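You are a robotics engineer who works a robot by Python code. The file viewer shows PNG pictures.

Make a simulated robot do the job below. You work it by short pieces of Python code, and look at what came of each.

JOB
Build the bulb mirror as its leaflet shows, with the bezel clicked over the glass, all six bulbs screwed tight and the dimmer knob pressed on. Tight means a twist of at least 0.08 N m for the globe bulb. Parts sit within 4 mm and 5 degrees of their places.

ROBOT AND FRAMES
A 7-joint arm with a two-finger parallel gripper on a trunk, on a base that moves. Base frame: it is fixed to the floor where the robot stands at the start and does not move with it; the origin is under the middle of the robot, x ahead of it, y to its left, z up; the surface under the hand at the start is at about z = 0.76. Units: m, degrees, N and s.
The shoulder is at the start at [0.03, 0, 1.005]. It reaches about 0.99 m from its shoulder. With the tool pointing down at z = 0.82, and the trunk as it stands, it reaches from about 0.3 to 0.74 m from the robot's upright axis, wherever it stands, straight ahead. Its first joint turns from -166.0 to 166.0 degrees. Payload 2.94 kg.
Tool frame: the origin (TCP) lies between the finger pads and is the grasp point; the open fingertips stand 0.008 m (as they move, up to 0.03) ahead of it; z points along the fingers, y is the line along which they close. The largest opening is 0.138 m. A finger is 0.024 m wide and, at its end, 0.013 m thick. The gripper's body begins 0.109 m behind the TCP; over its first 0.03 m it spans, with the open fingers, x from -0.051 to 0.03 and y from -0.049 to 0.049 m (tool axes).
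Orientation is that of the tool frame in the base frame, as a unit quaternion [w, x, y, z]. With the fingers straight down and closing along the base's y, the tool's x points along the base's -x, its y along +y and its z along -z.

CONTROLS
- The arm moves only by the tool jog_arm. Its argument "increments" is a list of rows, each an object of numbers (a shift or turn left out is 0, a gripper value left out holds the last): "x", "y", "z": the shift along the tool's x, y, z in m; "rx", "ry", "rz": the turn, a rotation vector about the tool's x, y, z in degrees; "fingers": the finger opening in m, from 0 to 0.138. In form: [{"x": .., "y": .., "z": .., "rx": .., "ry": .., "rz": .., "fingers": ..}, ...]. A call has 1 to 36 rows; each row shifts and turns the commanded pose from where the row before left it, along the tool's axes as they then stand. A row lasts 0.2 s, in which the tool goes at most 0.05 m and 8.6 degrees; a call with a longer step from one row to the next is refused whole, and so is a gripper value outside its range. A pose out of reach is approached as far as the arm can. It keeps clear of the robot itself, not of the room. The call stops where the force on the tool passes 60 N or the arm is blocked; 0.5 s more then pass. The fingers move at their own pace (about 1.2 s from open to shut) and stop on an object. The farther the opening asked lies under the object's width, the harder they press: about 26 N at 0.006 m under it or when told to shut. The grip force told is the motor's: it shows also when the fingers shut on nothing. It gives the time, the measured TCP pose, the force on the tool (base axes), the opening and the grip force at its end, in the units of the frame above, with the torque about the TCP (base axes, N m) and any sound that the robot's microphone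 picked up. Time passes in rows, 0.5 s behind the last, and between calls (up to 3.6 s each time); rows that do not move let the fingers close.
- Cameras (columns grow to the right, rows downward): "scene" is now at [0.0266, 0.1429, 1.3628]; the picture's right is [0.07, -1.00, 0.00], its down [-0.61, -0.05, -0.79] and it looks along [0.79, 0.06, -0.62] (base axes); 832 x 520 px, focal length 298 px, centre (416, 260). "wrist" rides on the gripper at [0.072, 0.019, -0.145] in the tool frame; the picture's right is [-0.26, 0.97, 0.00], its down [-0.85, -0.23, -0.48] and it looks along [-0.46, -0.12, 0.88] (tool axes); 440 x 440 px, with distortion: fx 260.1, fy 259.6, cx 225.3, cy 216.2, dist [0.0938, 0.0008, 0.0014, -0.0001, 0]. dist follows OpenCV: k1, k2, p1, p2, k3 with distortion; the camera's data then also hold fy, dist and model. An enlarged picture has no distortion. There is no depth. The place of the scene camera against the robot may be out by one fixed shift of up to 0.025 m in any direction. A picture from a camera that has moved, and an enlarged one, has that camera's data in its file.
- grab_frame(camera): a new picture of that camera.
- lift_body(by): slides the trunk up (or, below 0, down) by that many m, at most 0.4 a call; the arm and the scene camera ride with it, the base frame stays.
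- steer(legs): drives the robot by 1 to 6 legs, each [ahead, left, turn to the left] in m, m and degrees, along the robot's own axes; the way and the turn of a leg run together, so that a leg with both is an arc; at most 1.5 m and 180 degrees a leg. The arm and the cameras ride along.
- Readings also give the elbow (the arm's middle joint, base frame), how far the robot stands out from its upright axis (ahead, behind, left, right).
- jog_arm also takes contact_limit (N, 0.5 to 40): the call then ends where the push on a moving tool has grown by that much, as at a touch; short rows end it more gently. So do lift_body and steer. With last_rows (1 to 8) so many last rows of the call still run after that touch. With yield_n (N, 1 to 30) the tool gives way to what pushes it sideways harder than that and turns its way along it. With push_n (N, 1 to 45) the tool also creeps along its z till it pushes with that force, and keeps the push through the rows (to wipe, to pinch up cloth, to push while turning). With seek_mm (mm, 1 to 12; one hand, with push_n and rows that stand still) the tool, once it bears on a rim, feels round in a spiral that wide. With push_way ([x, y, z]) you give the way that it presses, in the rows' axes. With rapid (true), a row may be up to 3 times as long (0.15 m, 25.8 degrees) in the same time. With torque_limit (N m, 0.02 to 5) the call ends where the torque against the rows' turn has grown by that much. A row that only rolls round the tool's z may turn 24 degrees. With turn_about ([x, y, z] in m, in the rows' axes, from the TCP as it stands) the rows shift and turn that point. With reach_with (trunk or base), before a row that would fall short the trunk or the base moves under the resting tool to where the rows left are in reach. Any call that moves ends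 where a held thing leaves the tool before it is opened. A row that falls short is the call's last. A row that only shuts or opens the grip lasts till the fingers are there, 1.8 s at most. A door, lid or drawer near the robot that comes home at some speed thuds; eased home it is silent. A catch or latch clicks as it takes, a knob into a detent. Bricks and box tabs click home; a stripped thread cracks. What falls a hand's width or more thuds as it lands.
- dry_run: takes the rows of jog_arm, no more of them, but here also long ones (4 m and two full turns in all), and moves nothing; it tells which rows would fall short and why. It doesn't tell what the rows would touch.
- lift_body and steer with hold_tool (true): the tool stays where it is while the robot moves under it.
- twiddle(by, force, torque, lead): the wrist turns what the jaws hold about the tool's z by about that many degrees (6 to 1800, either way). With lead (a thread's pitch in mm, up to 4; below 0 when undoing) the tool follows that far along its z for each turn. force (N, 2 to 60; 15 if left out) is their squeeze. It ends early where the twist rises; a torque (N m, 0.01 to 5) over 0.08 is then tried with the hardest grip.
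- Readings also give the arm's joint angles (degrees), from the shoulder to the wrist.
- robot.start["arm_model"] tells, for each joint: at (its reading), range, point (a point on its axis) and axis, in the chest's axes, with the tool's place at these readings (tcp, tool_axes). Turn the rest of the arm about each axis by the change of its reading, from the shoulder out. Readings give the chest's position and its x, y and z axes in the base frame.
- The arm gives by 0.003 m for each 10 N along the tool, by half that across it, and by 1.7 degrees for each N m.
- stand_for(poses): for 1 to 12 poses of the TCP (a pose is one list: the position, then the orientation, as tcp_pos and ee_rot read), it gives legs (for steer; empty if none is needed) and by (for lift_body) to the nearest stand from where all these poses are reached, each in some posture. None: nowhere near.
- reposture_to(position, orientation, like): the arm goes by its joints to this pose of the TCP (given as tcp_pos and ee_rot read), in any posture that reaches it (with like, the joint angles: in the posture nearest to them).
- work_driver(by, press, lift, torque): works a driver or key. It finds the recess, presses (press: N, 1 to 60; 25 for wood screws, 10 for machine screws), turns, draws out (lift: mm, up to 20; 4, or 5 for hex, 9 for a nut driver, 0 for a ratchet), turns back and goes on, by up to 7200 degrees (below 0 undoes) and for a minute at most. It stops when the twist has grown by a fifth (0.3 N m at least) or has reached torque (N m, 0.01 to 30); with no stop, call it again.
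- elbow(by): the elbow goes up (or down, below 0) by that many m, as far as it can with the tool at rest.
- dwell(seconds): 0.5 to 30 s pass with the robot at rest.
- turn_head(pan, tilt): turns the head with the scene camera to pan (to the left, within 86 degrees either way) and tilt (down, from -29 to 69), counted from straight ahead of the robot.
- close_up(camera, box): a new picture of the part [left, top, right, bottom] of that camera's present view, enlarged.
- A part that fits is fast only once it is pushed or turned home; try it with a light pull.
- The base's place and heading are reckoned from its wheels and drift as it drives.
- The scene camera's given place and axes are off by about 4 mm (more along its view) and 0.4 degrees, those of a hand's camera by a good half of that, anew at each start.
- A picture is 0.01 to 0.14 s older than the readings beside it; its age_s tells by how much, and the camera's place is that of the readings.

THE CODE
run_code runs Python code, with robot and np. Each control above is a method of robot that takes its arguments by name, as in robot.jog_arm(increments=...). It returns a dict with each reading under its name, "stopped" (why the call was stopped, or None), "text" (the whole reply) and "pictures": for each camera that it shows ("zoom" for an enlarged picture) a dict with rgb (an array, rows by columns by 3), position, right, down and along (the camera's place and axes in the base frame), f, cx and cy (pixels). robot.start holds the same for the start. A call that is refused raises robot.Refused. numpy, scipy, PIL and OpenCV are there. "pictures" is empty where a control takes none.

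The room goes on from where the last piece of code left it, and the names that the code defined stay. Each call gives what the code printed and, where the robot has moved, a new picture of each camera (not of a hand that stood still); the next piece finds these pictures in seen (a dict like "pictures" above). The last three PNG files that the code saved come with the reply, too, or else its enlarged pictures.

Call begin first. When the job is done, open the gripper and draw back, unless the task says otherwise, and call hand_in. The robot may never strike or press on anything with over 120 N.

Request:
begin()

```text
The code runs in /workdir/runs/start0.
time: 0.0
tcp_pos: [0.4448, 0.0945, 1.0181]
ee_rot: [0.0, 0.0, 1.0, 0.0]
force: [-0.9, 0.3, -0.2]
ft_torque: [0.05, -0.02, 0.0]
grip_width: 0.1379
grasp_force: 0.1
joint angles: [-5.9, 7.5, 7.8, 99.1, -1.1, 73.5, 13.9]
elbow: [0.1072, 0.0131, 1.3567]
trunk travel left (down, up): [-0.225, 0.229]
robot x, y, heading: [0.0023, -0.0017, 0.1]
stands out: [0.496, 0.283, 0.283, 0.283]
chest position: [0.0005, 0.0002, 1.0027]
chest axes: [[1.0, 0.0, 0.0], [0.0, 1.0, 0.0], [0.0, 0.0, 1.0]]
head pan, tilt: [4.2, 38.1]
at 0 s; pictures: scene, wrist
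```

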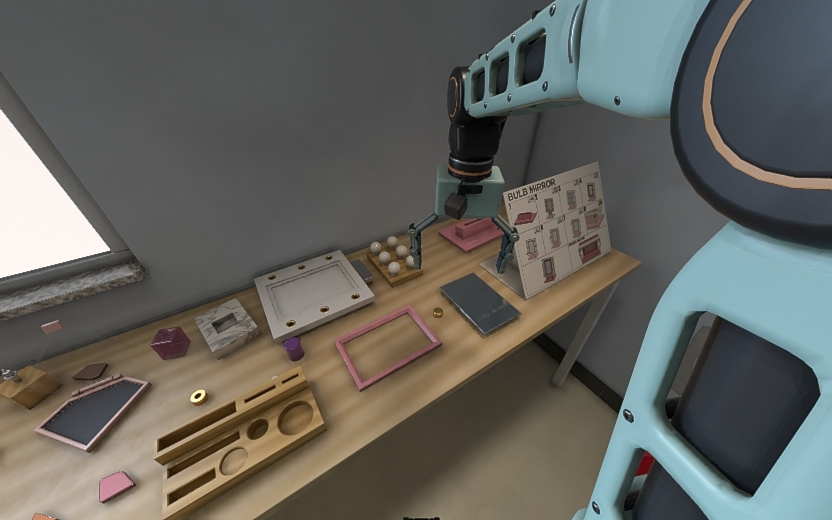

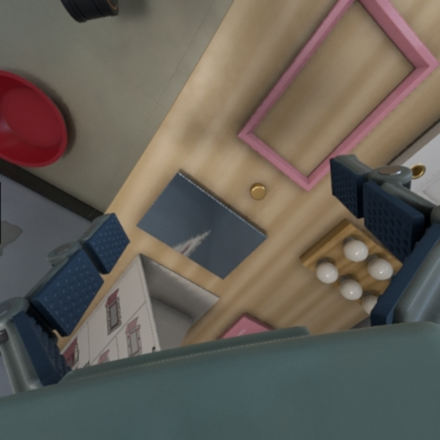

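```python
print(robot.start.keys())
print(robot.start['arm_model'])
from PIL import Image
def save(p,name):
    Image.fromarray(np.asarray(p['rgb']).astype(np.uint8)).save(name)
r=robot.close_up(camera='scene',box=[490,155,630,305]); save(r['pictures']['zoom'],'a.png')
print({k:v for k,v in r['pictures']['zoom'].items() if k!='rgb'}, r['pictures']['zoom']['rgb'].shape)
r=robot.close_up(camera='scene',box=[240,220,440,360]); save(r['pictures']['zoom'],'b.png')
r=robot.close_up(camera='scene',box=[330,205,530,400]); save(r['pictures']['zoom'],'c.png')
```

```text
dict_keys(['stopped', 'text', 'time', 'tcp_pos', 'ee_rot', 'force', 'ft_torque', 'grip_width', 'grasp_force', 'joint angles', 'elbow', 'trunk travel left (down, up)', 'robot x, y, heading', 'stands out', 'chest position', 'chest axes', 'head pan, tilt', 'pictures', 'arm_model'])
{'at': [-5.87, 7.45, 7.78, 99.14, -1.05, 73.47, 13.88], 'range': [[-164.0, 164.0], [-84.0, 118.0], [-147.0, 147.0], [2.0, 147.0], [-164.0, 164.0], [-115.0, 115.0], [-172.0, 172.0]], 'point': [[0.03, 0.0, -0.14], [0.03, 0.0, 0.0], [0.0439, 0.0014, 0.1071], [0.1094, 0.0128, 0.3526], [0.2232, 0.0403, 0.3535], [0.4448, 0.0951, 0.2858], [0.4448, 0.0951, 0.2158]], 'axis': [[0.0, 0.0, -1.0], [-0.1022, 0.9948, 0.0], [0.1291, 0.0133, 0.9915], [-0.2349, 0.9719, 0.0176], [0.9307, 0.23, -0.2844], [-0.24, 0.9708, 0.0], [0.0001, 0.0, -1.0]], 'slides': [False, False, False, False, False, False, False], 'tcp': [0.4448, 0.0951, 0.0138], 'tool_axes': [[-1.0, 0.0, -0.0001], [0.0, 1.0, 0.0], [0.0001, 0.0, -1.0]]}
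{'position': array([0.0266, 0.1429, 1.3628]), 'right': array([ 0.0733, -0.9973,  0.    ]), 'down': array([-0.6149, -0.0452, -0.7873]), 'along': array([ 0.7852,  0.0577, -0.6165]), 'f': 1032.6, 'cx': -83.2, 'cy': 364.0, 'age_s': 0.036} (520, 832, 3)
at 0 s; pictures: a.png, b.png, c.png
```

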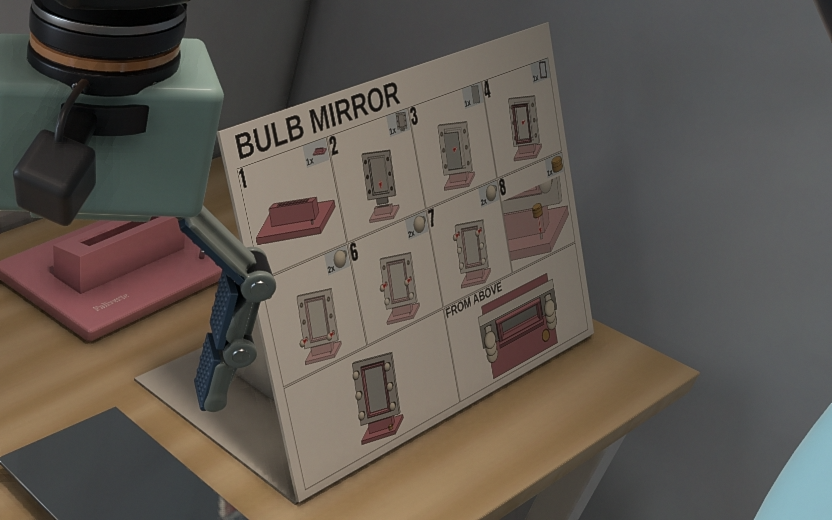

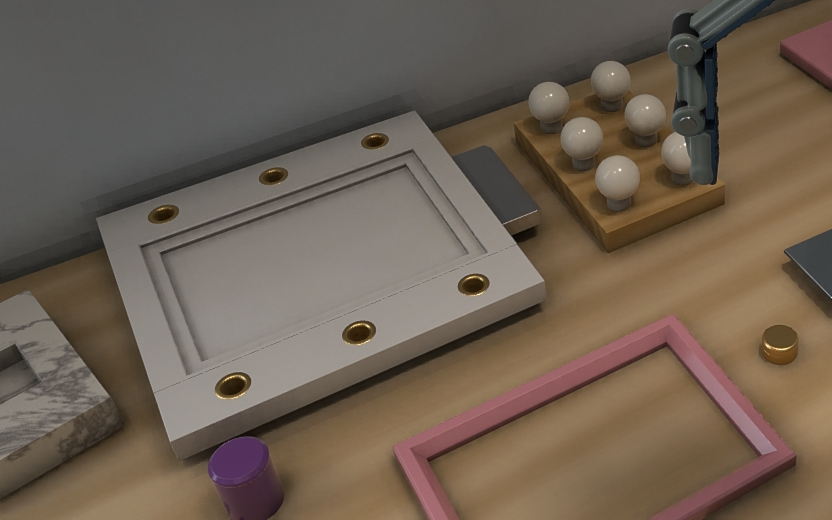

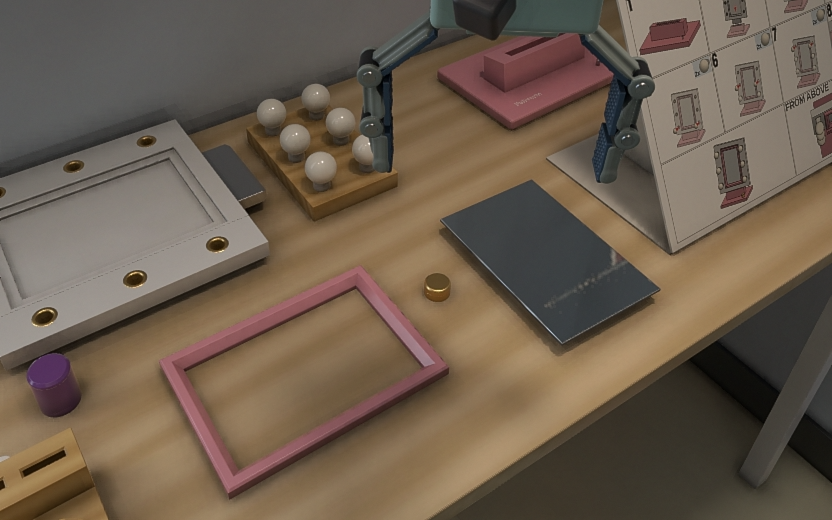

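```python
r=robot.close_up(camera='scene',box=[505,175,565,240]); save(r['pictures']['zoom'],'a.png')
r=robot.close_up(camera='scene',box=[555,165,615,235]); save(r['pictures']['zoom'],'b.png')
r=robot.close_up(camera='scene',box=[515,220,615,295]); save(r['pictures']['zoom'],'c.png')
```

```text
at 0 s; pictures: a.png, b.png, c.png
```

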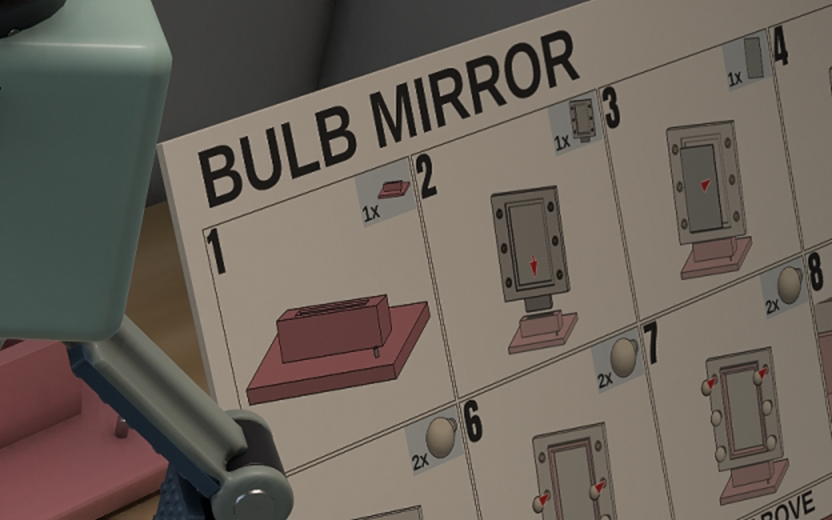

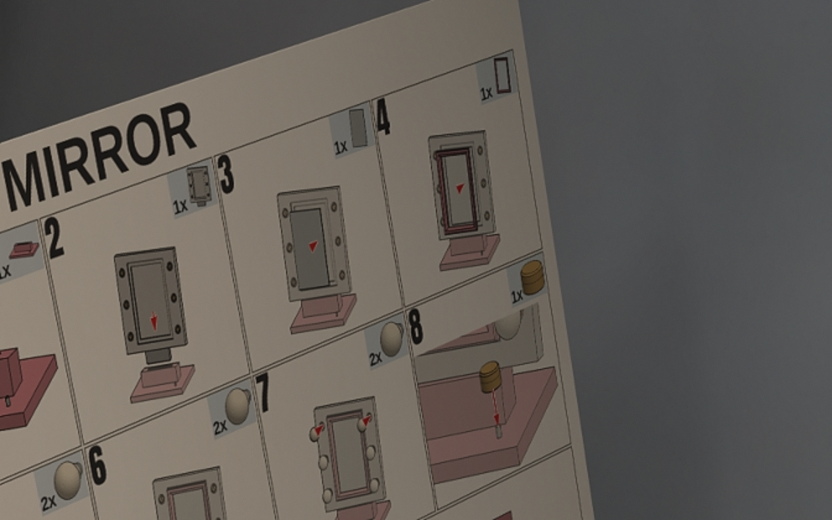

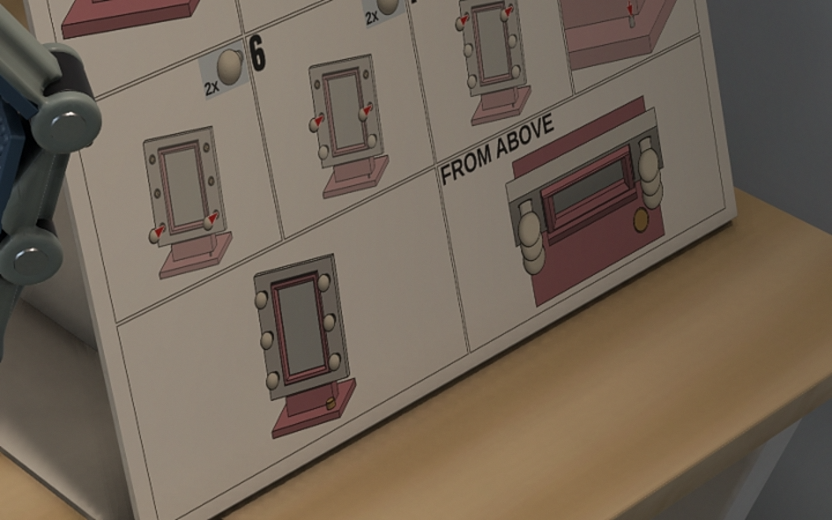

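```python
import cv2
from scipy.spatial.transform import Rotation as Rot
np.set_printoptions(precision=4,suppress=True,linewidth=150)
def ray(p,u,v):
    if 'dist' in p and p['dist'] is not None:
        K=np.array([[p['f'],0,p['cx']],[0,p.get('fy',p['f']),p['cy']],[0,0,1]])
        x,y=cv2.undistortPoints(np.array([[[u,v]]],float),K,np.array(p['dist'],float))[0,0]
    else:
        x=(u-p['cx'])/p['f']; y=(v-p['cy'])/p['f']
    d=np.array(p['along'])+x*np.array(p['right'])+y*np.array(p['down'])
    return np.array(p['position']),d/np.linalg.norm(d)
def onz(p,u,v,z):
    o,d=ray(p,u,v); return o+d*(z-o[2])/d[2]
def proj(p,X):
    X=np.atleast_2d(X)-np.array(p['position'])
    c=np.stack([X@p['right'],X@p['down'],X@p['along']],1)
    if 'dist' in p and p['dist'] is not None:
        K=np.array([[p['f'],0,p['cx']],[0,p.get('fy',p['f']),p['cy']],[0,0,1]])
        return cv2.projectPoints(c,np.zeros(3),np.zeros(3),K,np.array(p['dist'],float))[0][:,0]
    return np.stack([p['cx']+p['f']*c[:,0]/c[:,2],p['cy']+p['f']*c[:,1]/c[:,2]],1)
S0=robot.start['pictures']['scene']; W0=robot.start['pictures']['wrist']
print({k:v for k,v in W0.items() if k!='rgb'})
for n,(u,v,z) in dict(edge1=(265,517,.76),edge2=(640,263,.76),back1=(0,380,.76),back2=(440,220,.76),
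  fr1=(254,279,.78),fr2=(340,250,.78),fr3=(375,295,.78),fr4=(276,338,.78),
  bz1=(334,341,.77),bz2=(409,305,.77),bz3=(442,343,.77),bz4=(360,388,.77),
  gl1=(440,287,.765),gl2=(474,273,.765),gl3=(521,314,.765),gl4=(485,334,.765),knob=(438,312,.77),
  base1=(438,232,.775),base2=(467,250,.775),lf1=(526,299,.76),lf2=(610,251,.76),lf3=(481,264,.76),bulb=(394,268,.80),purple=(293,345,.80)).items():
    print(n,onz(S0,u,v,z))
```

```text
{'position': array([0.3742, 0.1129, 1.1646]), 'right': array([0.2616, 0.9652, 0.0004]), 'down': array([ 0.8492, -0.2304,  0.475 ]), 'along': array([ 0.4586, -0.1239, -0.8799]), 'f': 260.1, 'cx': 225.3, 'cy': 216.2, 'fy': 259.6, 'dist': array([ 0.0938,  0.0008,  0.0014, -0.0001,  0.    ]), 'model': 'radial', 'age_s': 0.047}
edge1 [0.1278 0.3868 0.76  ]
edge2 [ 0.8318 -0.5258  0.76  ]
back1 [0.3076 1.0676 0.76  ]
back2 [1.0577 0.1233 0.76  ]
fr1 [0.6438 0.6649 0.78  ]
fr2 [0.804  0.4527 0.78  ]
fr3 [0.6044 0.2988 0.78  ]
fr4 [0.4444 0.5074 0.78  ]
bz1 [0.4533 0.3712 0.77  ]
bz2 [0.5833 0.2028 0.77  ]
bz3 [0.4665 0.1132 0.77  ]
bz4 [0.3415 0.2831 0.77  ]
gl1 [0.6657 0.1197 0.765 ]
gl2 [0.7363 0.0157 0.765 ]
gl3 [ 0.5774 -0.0949  0.765 ]
gl4 [0.5047 0.0071 0.765 ]
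knob [0.5639 0.1242 0.77  ]
base1 [0.9459 0.1302 0.775 ]
base2 [0.8418 0.0318 0.775 ]
lf1 [ 0.6396 -0.1222  0.76  ]
lf2 [ 0.8926 -0.4575  0.76  ]
lf3 [ 0.7888 -0.0114  0.76  ]
bulb [0.7003 0.2578 0.8   ]
purple [0.4143 0.4484 0.8   ]
at 0 s; pictures: none, as the robot has not moved
```

```python
r=robot.turn_head(pan=45,tilt=40); print(r['text']); save(r['pictures']['scene'],'a.png'); S1=r['pictures']['scene']
r=robot.turn_head(pan=80,tilt=55); save(r['pictures']['scene'],'b.png')
r=robot.turn_head(pan=20,tilt=69); save(r['pictures']['scene'],'c.png')
r=robot.turn_head(pan=30,tilt=38)
```

```text
time: 1.5
tcp_pos: [0.4448, 0.0944, 1.0181]
ee_rot: [0.0, 0.0, 1.0, 0.0]
force: [0.4, -0.4, -0.8]
ft_torque: [0.02, -0.02, -0.02]
grip_width: 0.1379
grasp_force: 0.1
joint angles: [-5.9, 7.5, 7.8, 99.1, -1.1, 73.5, 13.9]
elbow: [0.1072, 0.0131, 1.3567]
trunk travel left (down, up): [-0.225, 0.229]
robot x, y, heading: [0.0023, -0.0017, 0.1]
stands out: [0.496, 0.283, 0.3, 0.283]
chest position: [0.0005, 0.0002, 1.0027]
chest axes: [[1.0, 0.0, 0.0], [0.0, 1.0, 0.0], [0.0, 0.0, 1.0]]
head pan, tilt: [45.0, 40.1]
Traceback (most recent call last):
  File "code4", line 1, in <module>
    r=robot.turn_head(pan=45,tilt=40); print(r['text']); save(r['pictures']['scene'],'a.png'); S1=r['pictures']['scene']
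                                                              ~~~~~~~~~~~~~^^^^^^^^^
KeyError: 'scene'
at 1 s; pictures: scene, wrist
```

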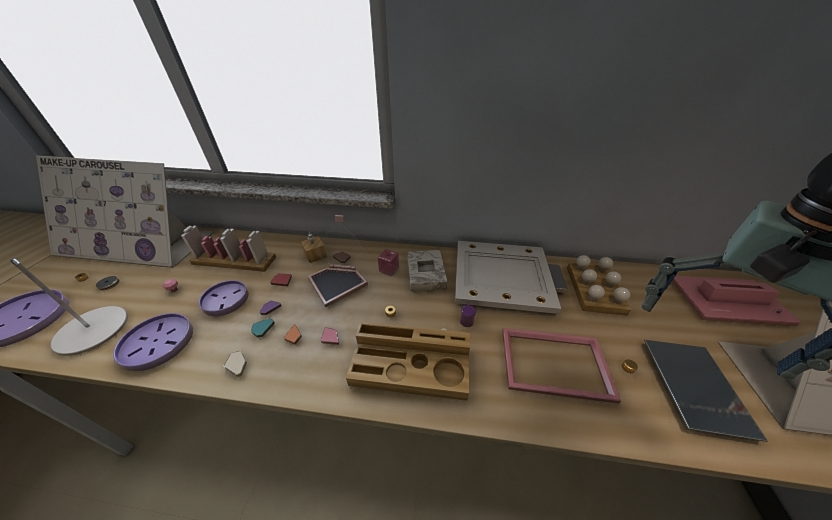

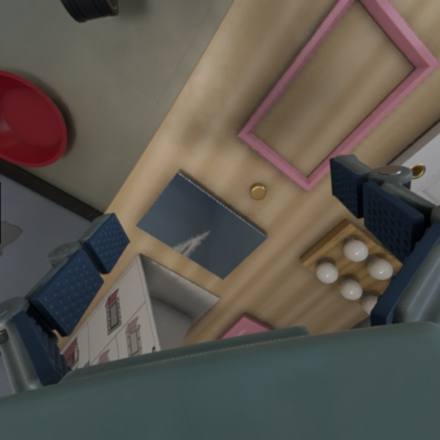

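```python
def grab(c): return robot.grab_frame(camera=c)['pictures'][c]
def zoom(c,box): return robot.close_up(camera=c,box=[float(b) for b in box])['pictures']['zoom']
S1=seen['scene']
robot.turn_head(pan=80,tilt=65); save(grab('scene'),'a.png')
robot.turn_head(pan=0,tilt=69); save(grab('scene'),'b.png')
robot.turn_head(pan=-60,tilt=60); save(grab('scene'),'c.png')
r=robot.turn_head(pan=25,tilt=38)
```

```text
at 8 s; pictures: scene, wrist, a.png, b.png, c.png
```

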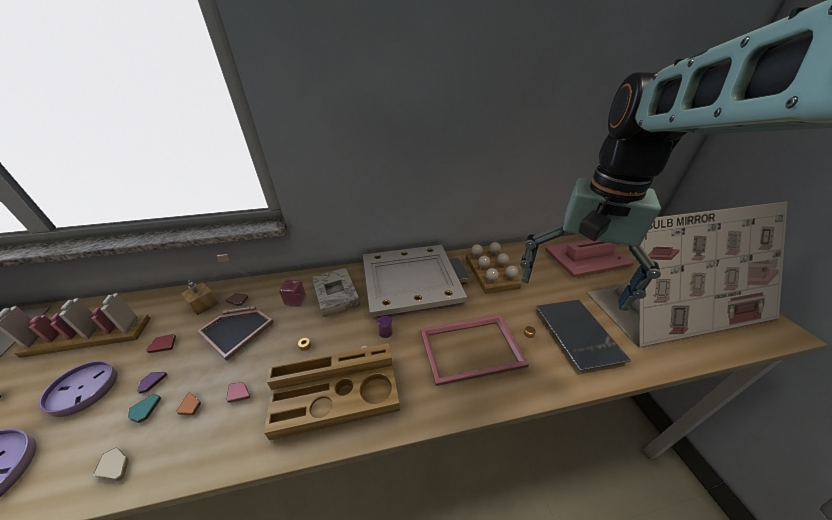

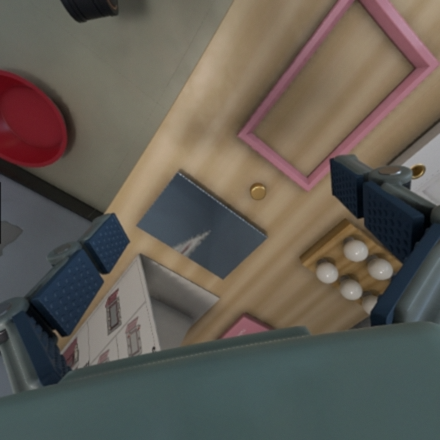

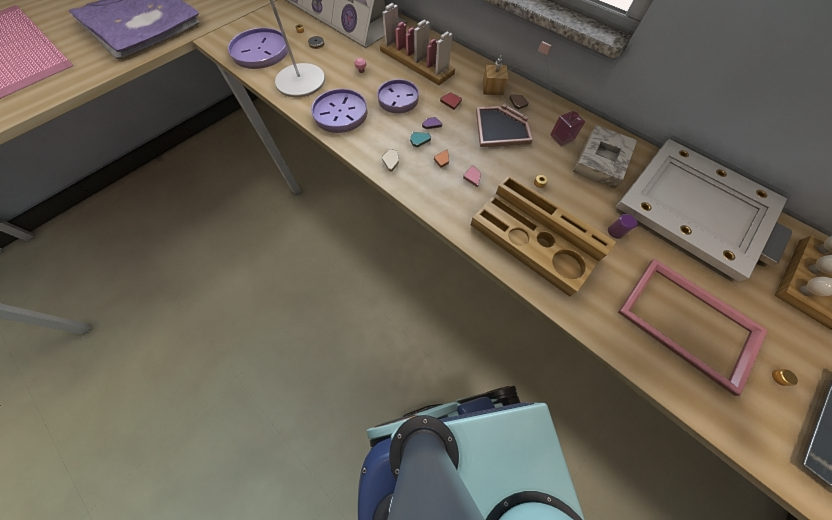

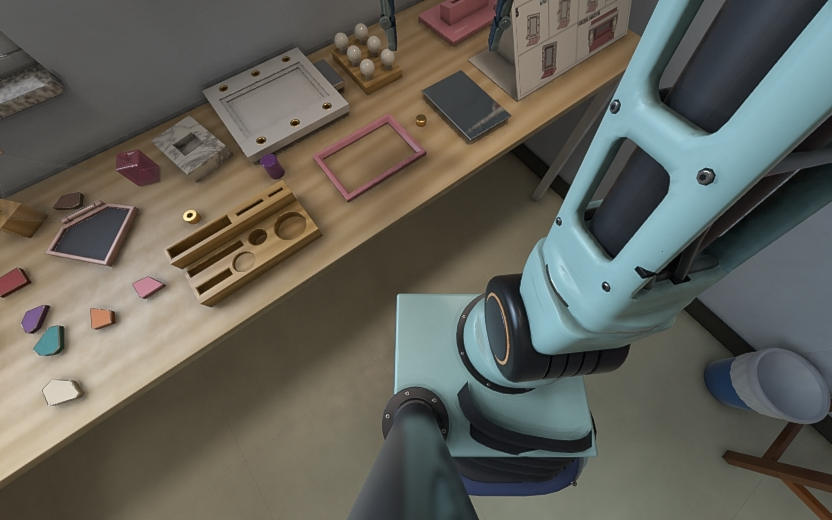

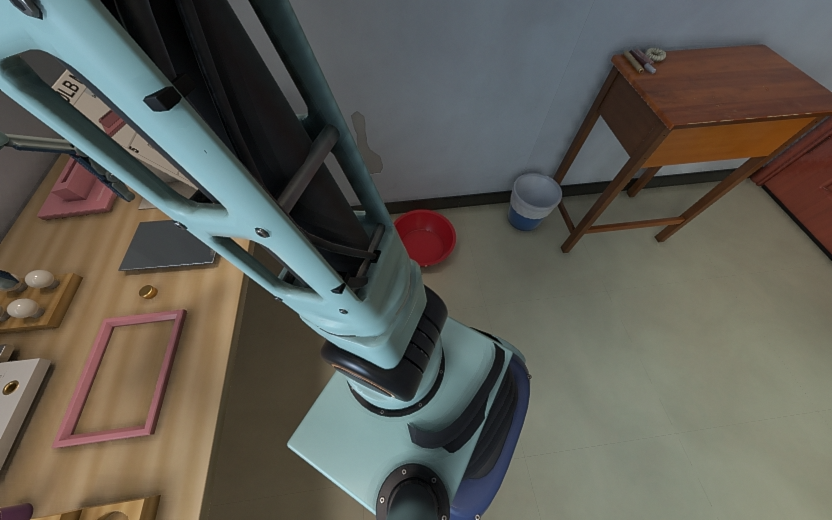

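```python
TH=np.radians(37.6)
RT=Rot.from_euler('z',TH).as_matrix()   # table axes in base frame
TO=np.zeros(3)
def b2t(X): return (np.asarray(X)-TO)@RT
def t2b(X): return np.asarray(X)@RT.T+TO
ST={'r':robot.start}
def upd(r):
    if 'tcp_pos' in r: ST['r']=r
    return r
def q2R(q): return Rot.from_quat([q[1],q[2],q[3],q[0]]).as_matrix()
def R2q(R):
    q=Rot.from_matrix(R).as_quat(); return [float(q[3]),float(q[0]),float(q[1]),float(q[2])]
def pose(r=None):
    r=r or ST['r']; return b2t(r['tcp_pos']), RT.T@q2R(r['ee_rot'])
def tp(p):
    q=dict(p); q['position']=b2t(p['position'])
    for k in ('right','down','along'): q[k]=np.asarray(p[k])@RT
    return q
def grab(c): return tp(robot.grab_frame(camera=c)['pictures'][c])
def zoom(c,box): return tp(robot.close_up(camera=c,box=[float(b) for b in box])['pictures']['zoom'])
def mkR(z,y):
    z=np.array(z,float); z/=np.linalg.norm(z); y=np.array(y,float); y=y-z*(y@z); y/=np.linalg.norm(y)
    return np.stack([np.cross(y,z),y,z],1)
def show(r,tag=''):
    p,R=pose(r)
    snd=[l for l in r['text'].split('\n') if not any(l.startswith(k) for k in ('time','tcp_pos','ee_rot','force:','ft_torque','grip_width','grasp_force','joint angles','elbow','trunk travel','robot x','stands out','chest','head pan'))]
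    print(tag,'p',p,'z',R[:,2].round(3),'y',R[:,1].round(3),'F',(np.array(r['force'])@RT).round(1),'T',(np.array(r['ft_torque'])@RT).round(2),'w',r['grip_width'],'g',r['grasp_force'],'stop',r['stopped'],snd)
def rows_to(p0,R0,p1,R1,step=0.03,astep=6,fingers=None,n=None):
    rv=Rot.from_matrix(R0.T@R1).as_rotvec()
    if n is None: n=max(1,int(np.ceil(np.linalg.norm(p1-p0)/step-1e-6)),int(np.ceil(np.degrees(np.linalg.norm(rv))/astep-1e-6)))
    rows=[];R=R0.copy();dR=Rot.from_rotvec(rv/n).as_matrix()
    for i in range(n):
        d=R.T@((p1-p0)/n); a=np.degrees(rv/n)
        row=dict(x=float(d[0]),y=float(d[1]),z=float(d[2]),rx=float(a[0]),ry=float(a[1]),rz=float(a[2]))
        if fingers is not None: row['fingers']=float(fingers)
        rows.append(row); R=R@dR
    return rows
def go(p=None,R=None,step=0.03,astep=6,fingers=None,d=None,quiet=False,n=None,**kw):
    p0,R0=pose()
    p1=p0.copy() if p is None else np.array(p,float)
    if d is not None: p1=p1+np.array(d,float)
    R1=R0 if R is None else R
    rows=rows_to(p0,R0,p1,R1,step,astep,fingers,n)
    while rows:
        r=upd(robot.jog_arm(increments=rows[:36],**kw)); rows=rows[36:]
        if r['stopped']: break
    if not quiet: show(r)
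    return r
def dry(p,R,p0=None,R0=None):
    if p0 is None: p0,R0=pose()
    rows=rows_to(p0,R0,np.array(p,float),R,n=12)
    return robot.dry_run(increments=rows)['text']
def J(): print('joints',ST['r']['joint angles'],'robot',ST['r']['robot x, y, heading'],'trunk',ST['r']['trunk travel left (down, up)'],'elbow',b2t(ST['r']['elbow']))
upd(r)
go(d=[0,0,0.06])
r=upd(robot.steer(legs=[[0,0,37.5],[0,-0.22,0]])); show(r); J()
r=upd(robot.turn_head(pan=0,tilt=42))
```

```text
p [ 0.4097 -0.1954  1.079 ] z [ 0.  0. -1.] y [0.61  0.792 0.   ] F [0.4 0.6 0.3] T [-0.02 -0.01  0.  ] w 0.1379 g 0.1 stop None ["joints allow a turn about the tool's z of: [160.0, -190.0]"]
 p [ 0.4449 -0.1213  1.0783] z [ 0.  0. -1.] y [-0.004  1.     0.   ] F [ 0.   0.4 -0.7] T [-0.01  0.04 -0.02] w 0.1379 g 0.1 stop None []
joints [-5.9, 6.1, 7.8, 90.9, -0.8, 83.0, 13.7] robot [0.1326, -0.1734, 37.9] trunk [-0.225, 0.229] elbow [ 0.1014 -0.2079  1.36  ]
at 15 s; pictures: scene, wrist
```

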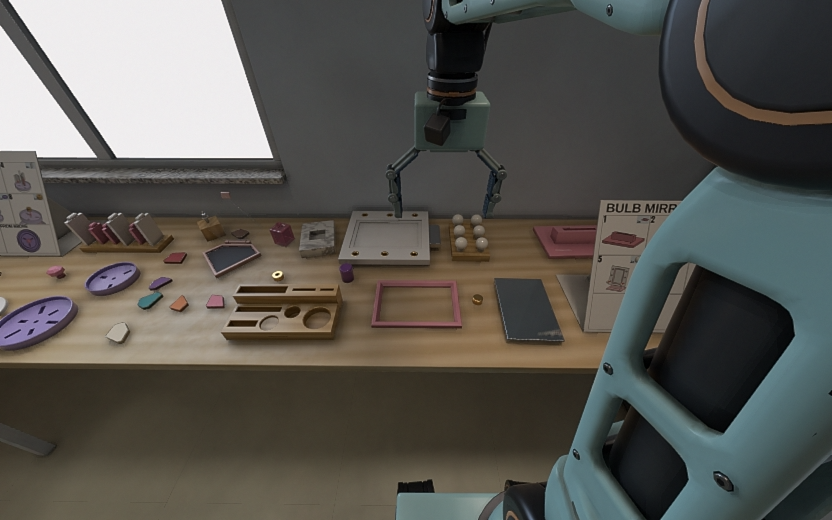

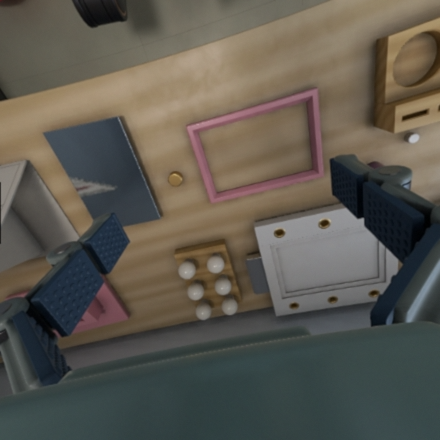

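```python
S2=tp(seen['scene']); W2=tp(seen['wrist'])
Za=zoom('scene',[330,200,470,285]); save(Za,'a.png')
Zb=zoom('scene',[455,262,595,350]); save(Zb,'b.png')
Zc=zoom('scene',[515,205,615,270]); save(Zc,'c.png')
print(S2['position'])
```

```text
[ 0.0245 -0.0829  1.3557]
at 15 s; pictures: a.png, b.png, c.png
```

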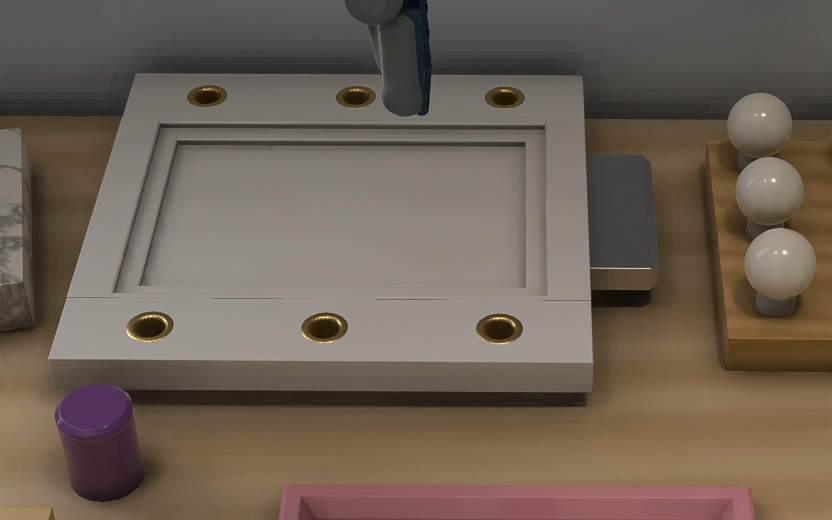

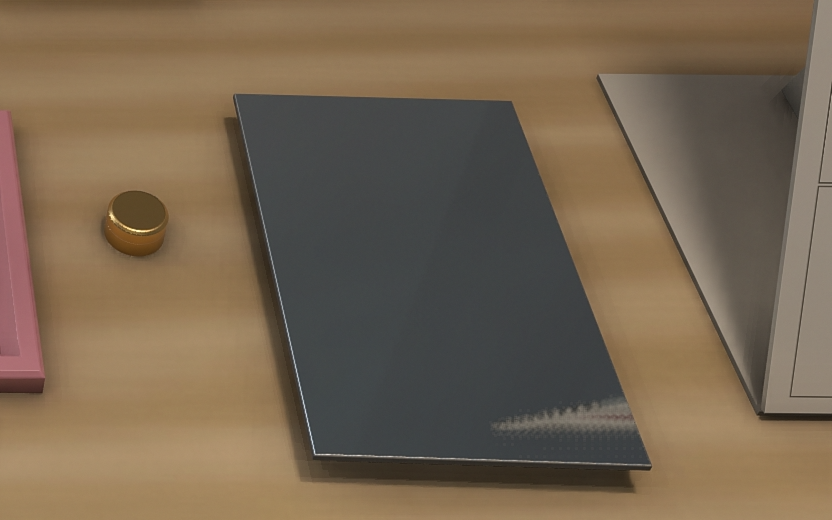

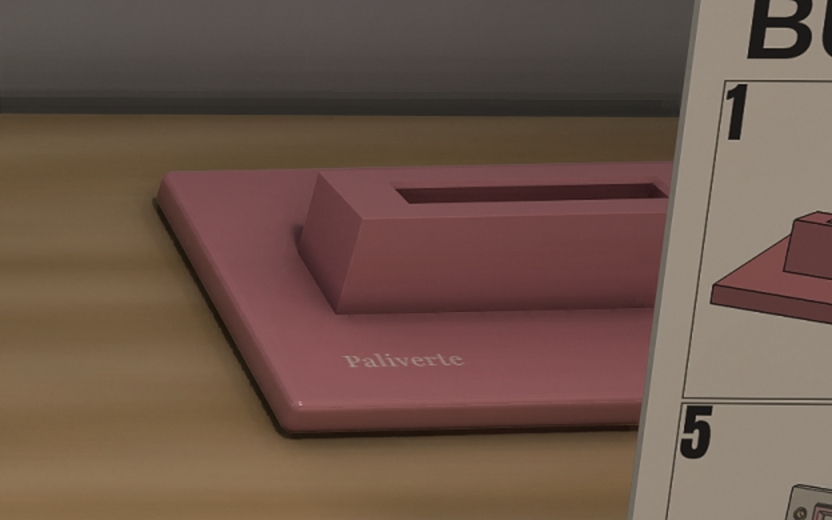

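```python
CAMP=np.array([0.072,0.019,-0.145])
_p,_R=pose(); _W=grab('wrist')
CAMP=_R.T@(_W['position']-_p); CAMR=_R.T@np.stack([_W['right'],_W['down'],_W['along']],1)
print(CAMP,CAMR)
RD=mkR([0,0,-1],[0,1,0])
def Ry(a): return Rot.from_euler('y',a,degrees=True).as_matrix()
def Rx(a): return Rot.from_euler('x',a,degrees=True).as_matrix()
def Rz(a): return Rot.from_euler('z',a,degrees=True).as_matrix()
def zoomon(c,X,half,P=None):
    P=P or grab(c)
    uv=proj(P,X)[0]; dist=np.linalg.norm(np.array(X)-P['position'])
    h=half/dist*P['f']; H,W=P['rgb'].shape[:2]
    hw=h*W/H
    b=[max(0,uv[0]-hw),max(0,uv[1]-h),min(W,uv[0]+hw),min(H,uv[1]+h)]
    return zoom(c,b)
print(dry([0.70,-0.02,0.93],RD))
print(dry([0.68,-0.02,0.95],Ry(-10)@RD))
```

```text
[ 0.0722  0.0194 -0.1464] [[-0.2615 -0.8487 -0.4596]
 [ 0.9651 -0.2295 -0.1254]
 [ 0.001  -0.4764  0.8793]]
would fall short: row 12 (row 12: the arm is stretched; short by 0.015 m and 0.0 degrees; the last pose is in reach with the trunk moved by 0.05 m; with reach_with the robot looks for a place from which the rows are in reach)
every row is in reach
at 15 s; pictures: scene, wrist
```

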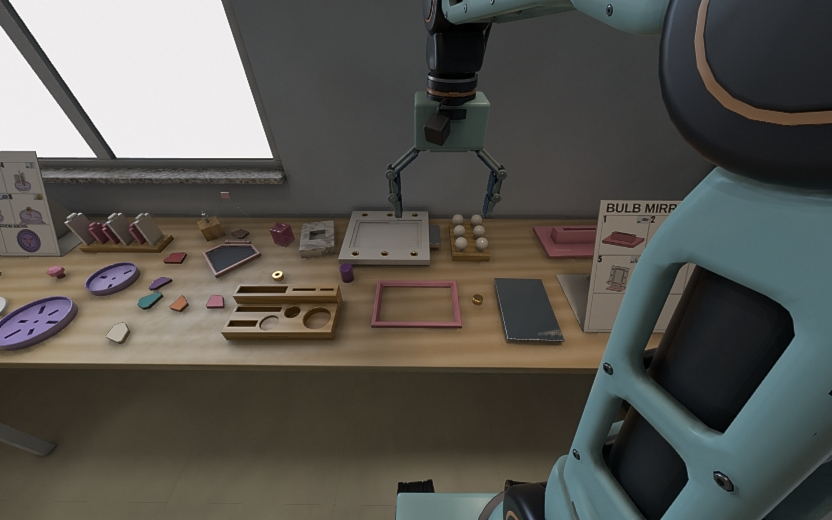

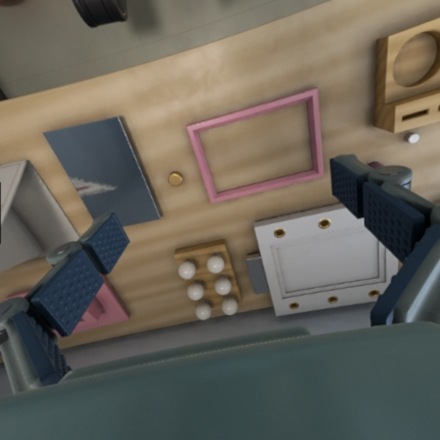

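```python
def hires(c='wrist',k=3,box=None):
    W,H=(440,440) if c=='wrist' else (832,520)
    box=box or [0,0,W,H if c=='scene' else 360]
    tw,th=W/k*0.999,H/k*0.999
    nx=int(np.ceil((box[2]-box[0])/(tw*0.88)-0.12)); ny=int(np.ceil((box[3]-box[1])/(th*0.88)-0.12))
    nx=max(nx,1);ny=max(ny,1)
    xs=np.linspace(box[0],max(box[0],box[2]-tw),nx); ys=np.linspace(box[1],max(box[1],box[3]-th),ny)
    tiles=[zoom(c,[x,y,min(W,x+tw),min(H,y+th)]) for y in ys for x in xs]
    f=np.median([t['f'] for t in tiles])
    ext=[]
    for t in tiles:
        h,w=t['rgb'].shape[:2]
        ext.append([(-t['cx'])/t['f'],(-t['cy'])/t['f'],(w-1-t['cx'])/t['f'],(h-1-t['cy'])/t['f']])
    ext=np.array(ext); x0,y0=ext[:,0].min(),ext[:,1].min(); x1,y1=ext[:,2].max(),ext[:,3].max()
    cx,cy=-x0*f,-y0*f; w,h=int((x1-x0)*f),int((y1-y0)*f)
    img=np.zeros((h,w,3),np.uint8)
    for t in tiles:
        s=f/t['f']; M=np.array([[s,0,cx-s*t['cx']],[0,s,cy-s*t['cy']]])
        a=cv2.warpAffine(np.asarray(t['rgb']).astype(np.uint8),M,(w,h),flags=cv2.INTER_LINEAR,borderMode=cv2.BORDER_REPLICATE)
        m=cv2.warpAffine(np.ones(t['rgb'].shape[:2],np.uint8),M,(w,h),flags=cv2.INTER_NEAREST)>0
        img[m]=a[m]
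    P={k_:tiles[0][k_] for k_ in ('position','right','down','along')}; P.update(f=f,cx=cx,cy=cy,rgb=img)
    P['tool']=pose()
    return P
go([0.66,-0.02,0.95],Ry(-5)@RD)
import time; t=time.time()
H1=hires(); print(time.time()-t,H1['rgb'].shape,H1['f'],H1['cx'],H1['cy']); save(H1,'a.png')
z=zoom('wrist',[0,0,100,100]); print({k:v for k,v in z.items() if k!='rgb'},z['rgb'].shape)
```

```text
p [ 0.659  -0.0188  0.9503] z [ 0.082  0.004 -0.997] y [-0.002  1.     0.004] F [ 0.5  0.1 -0.2] T [-0.03  0.01  0.02] w 0.1379 g 0.0 stop None ["joints allow a turn about the tool's z of: [160.0, -210.0]"]
4.706433534622192 (1068, 1281, 3) 796.65 648.4612685643564 638.3791358334379
{'position': array([ 0.5755, -0.0006,  1.0891]), 'right': array([0.26  , 0.9654, 0.0236]), 'down': array([ 0.8069, -0.2306,  0.5438]), 'along': array([ 0.5304, -0.1223, -0.8389]), 'f': 1222.7, 'cx': 985.8, 'cy': 949.5, 'age_s': 0.038} (440, 440, 3)
at 17 s; pictures: scene, wrist, a.png
```

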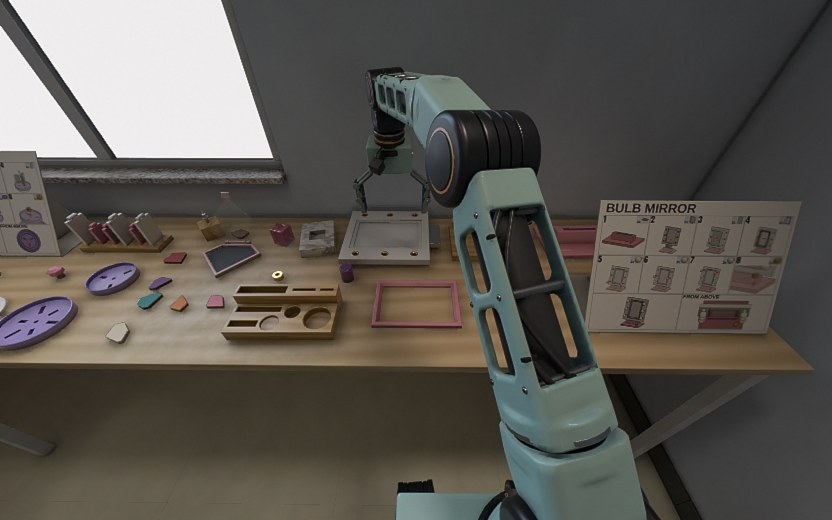

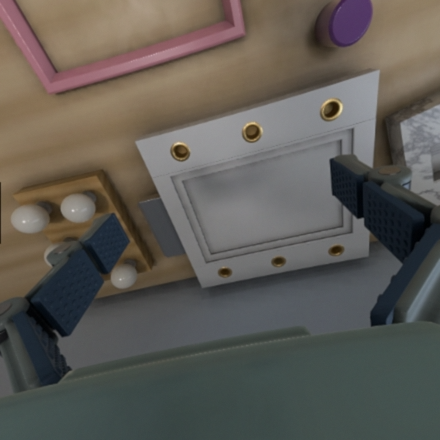

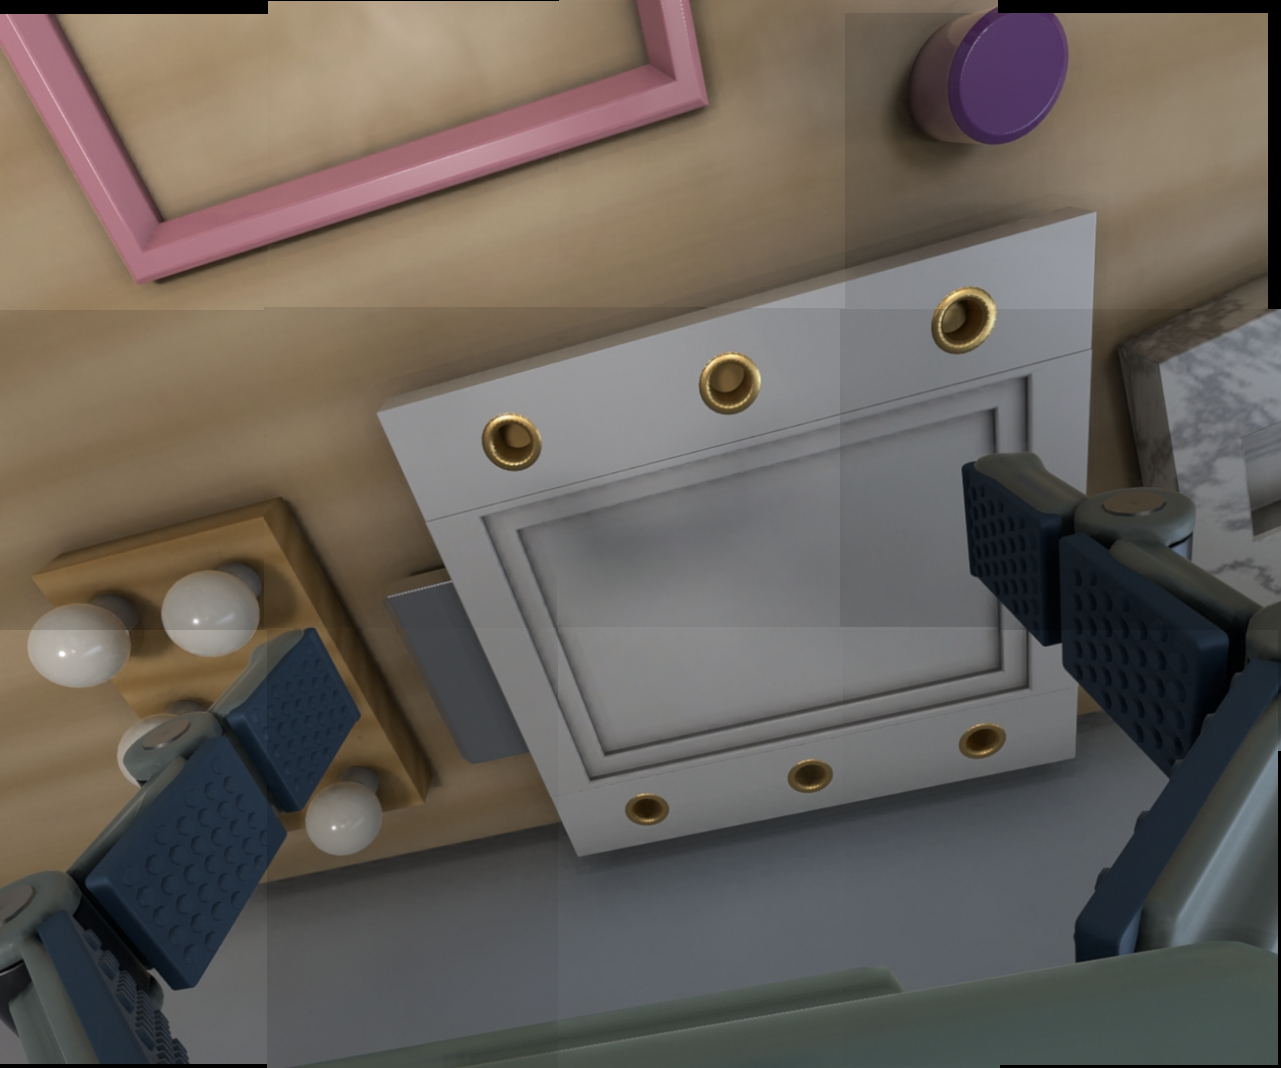

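```python
L=hires('scene',k=6,box=[583,195,805,340]); save(L,'b.png'); print(L['rgb'].shape)
go([0.66,-0.13,0.90],Rz(30)@Ry(-10)@RD)
H2=hires(); save(H2,'a.png')
```

```text
(869, 1332, 3)
 p [ 0.6624 -0.1297  0.9008] z [ 0.159  0.083 -0.984] y [-0.501  0.865 -0.008] F [ 0.1 -0.4 -0.1] T [-0.01 -0.02 -0.03] w 0.1379 g 0.1 stop None ["joints allow a turn about the tool's z of: [220.0, -180.0]"]
at 19 s; pictures: scene, wrist, b.png, a.png
```

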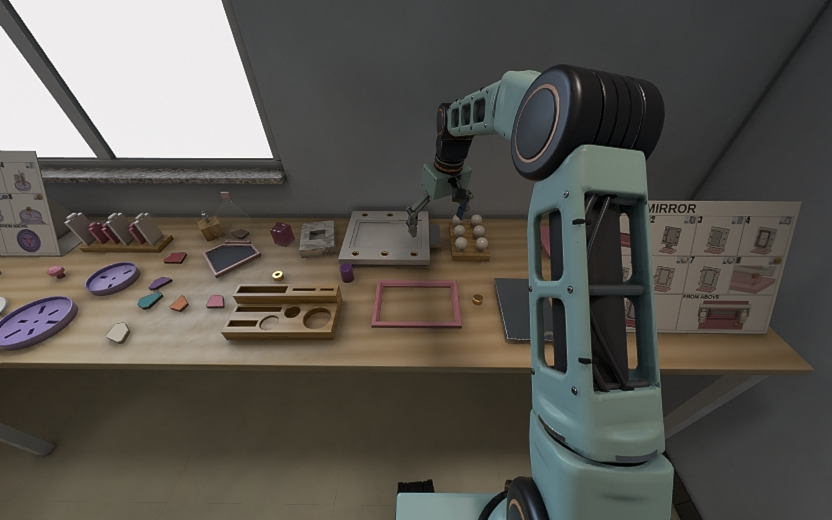

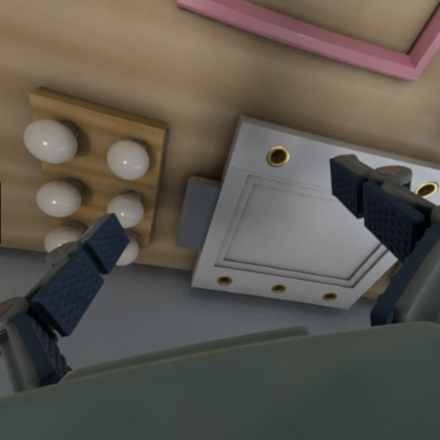

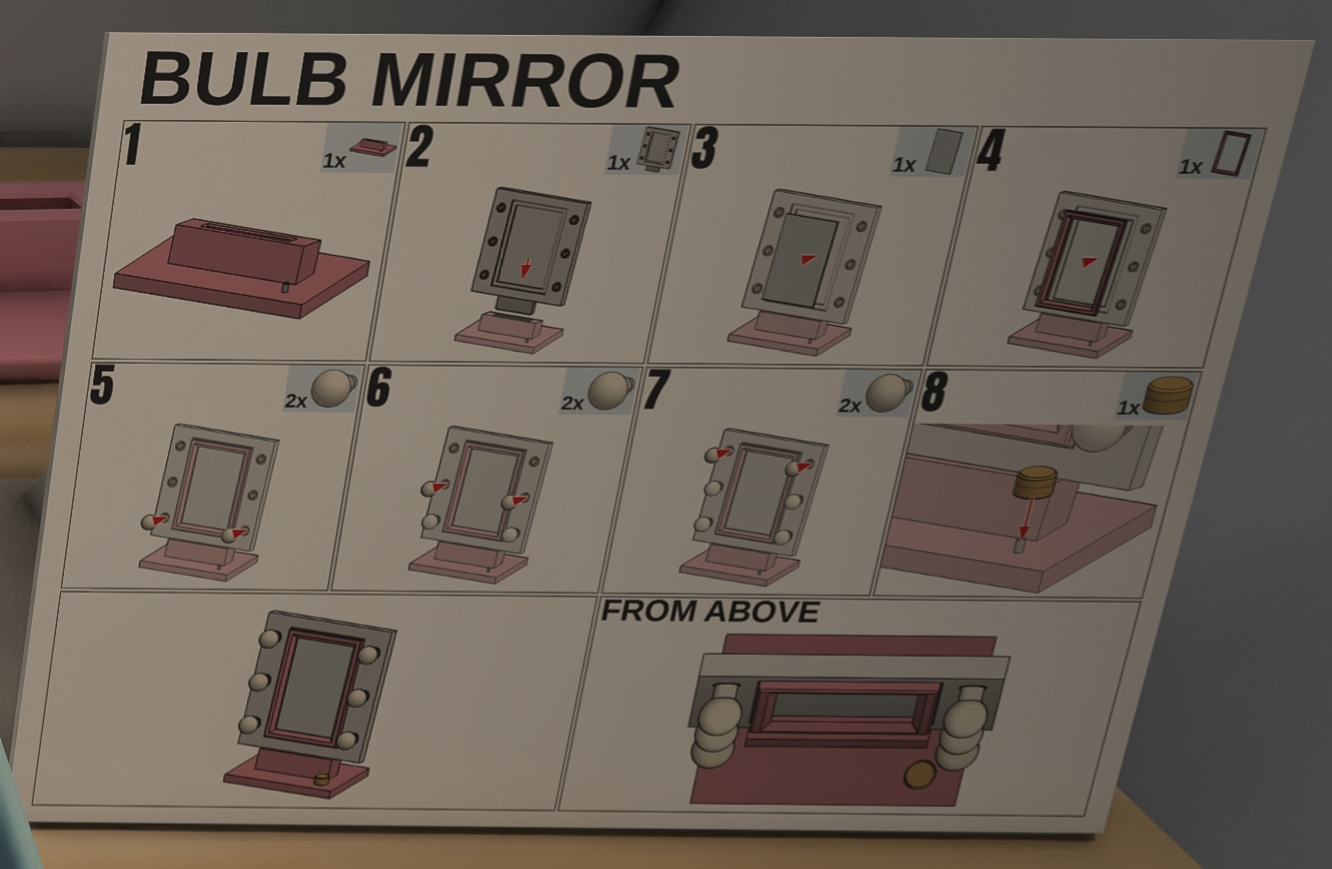

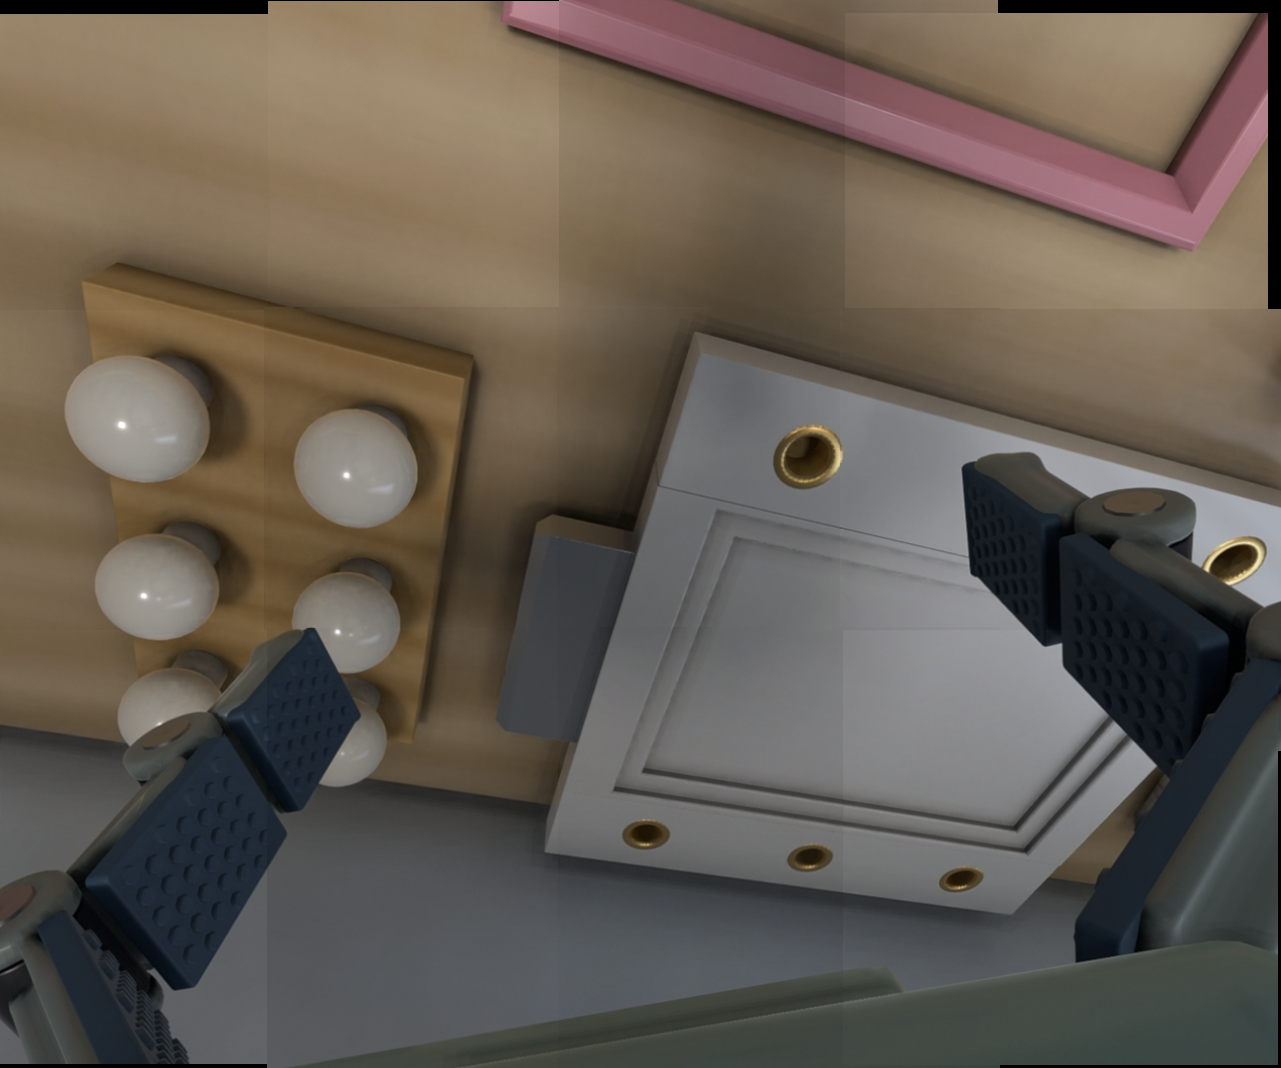

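```python
def tri(*obs):
    A=np.zeros((3,3));b=np.zeros(3);rs=[]
    for P,uv in obs:
        o,d=ray(P,*uv); M=np.eye(3)-np.outer(d,d); A+=M;b+=M@o; rs.append((o,M))
    X=np.linalg.solve(A,b); return X,max(np.linalg.norm(M@(X-o)) for o,M in rs)
for n,(a,b) in dict(nb=((380,413),(701,353)),nb_low=((392,397),(696,332)),fb=((579,856),(545,851)),ft=((1075,757),(1012,914)),sn1=((512,441),(808,456)),sf1=((647,809),(646,833)),sf2=((810,775),(810,857)),sf3=((982,741),(961,878)),
 onb=((482,517),(717,509)),ofb=((590,780),(613,791)),oft=((1030,689),(1028,853)),inb=((516,528),(736,535)),ifb=((606,755),(642,772)),ift=((1002,670),(1018,831)),
 b1=((79,645),(138,418)),b2=((211,613),(356,467)),b6=((344,819),(338,742)),tg=((388,598),(537,535)),tg2=((474,763),(509,731)),bz=((141,281),(507,24)),bz2=((707,103),(1194,247)),bzin=((162,220),(1,1)),tray=((266,518),(463,379)),traylow=((280,498),(473,356)),tray2=((33,579),(82,281))).items():
    X,e=tri((H1,a),(H2,b)); print(n,X,round(e*1000,1))
```

```text
nb [ 0.6402 -0.1148  0.7906] 0.7
nb_low [ 0.6398 -0.1148  0.7717] 0.8
fb [ 0.8885 -0.1164  0.7911] 0.3
ft [0.8923 0.1442 0.7896] 0.4
sn1 [ 0.6633 -0.0709  0.7915] 0.7
sf1 [ 0.8651 -0.072   0.7909] 0.3
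sf2 [0.8661 0.0131 0.7906] 0.1
sf3 [0.8679 0.0989 0.7898] 0.5
onb [ 0.6896 -0.0937  0.791 ] 0.5
ofb [ 0.8381 -0.0945  0.7911] 0.3
oft [0.8411 0.1221 0.79  ] 0.6
inb [ 0.6992 -0.083   0.7881] 0.6
ifb [ 0.8286 -0.0833  0.7861] 0.1
ift [0.8292 0.1107 0.7868] 0.2
b1 [ 0.6908 -0.2669  0.8112] 0.6
b2 [ 0.6923 -0.2081  0.8099] 0.5
b6 [ 0.8118 -0.2097  0.8104] 0.2
tg [ 0.7187 -0.1507  0.7823] 1.2
tg2 [ 0.8111 -0.1458  0.7911] 0.1
bz [ 0.5777 -0.1849  0.77  ] 1.4
bz2 [0.5778 0.0269 0.7705] 0.4
bzin [ 0.5645 -0.053   1.109 ] 56.8
tray [ 0.6702 -0.1835  0.7798] 0.6
traylow [ 0.6684 -0.1828  0.7631] 0.5
tray2 [ 0.6678 -0.2917  0.7822] 0.2
at 19 s; pictures: none, as the robot has not moved
```

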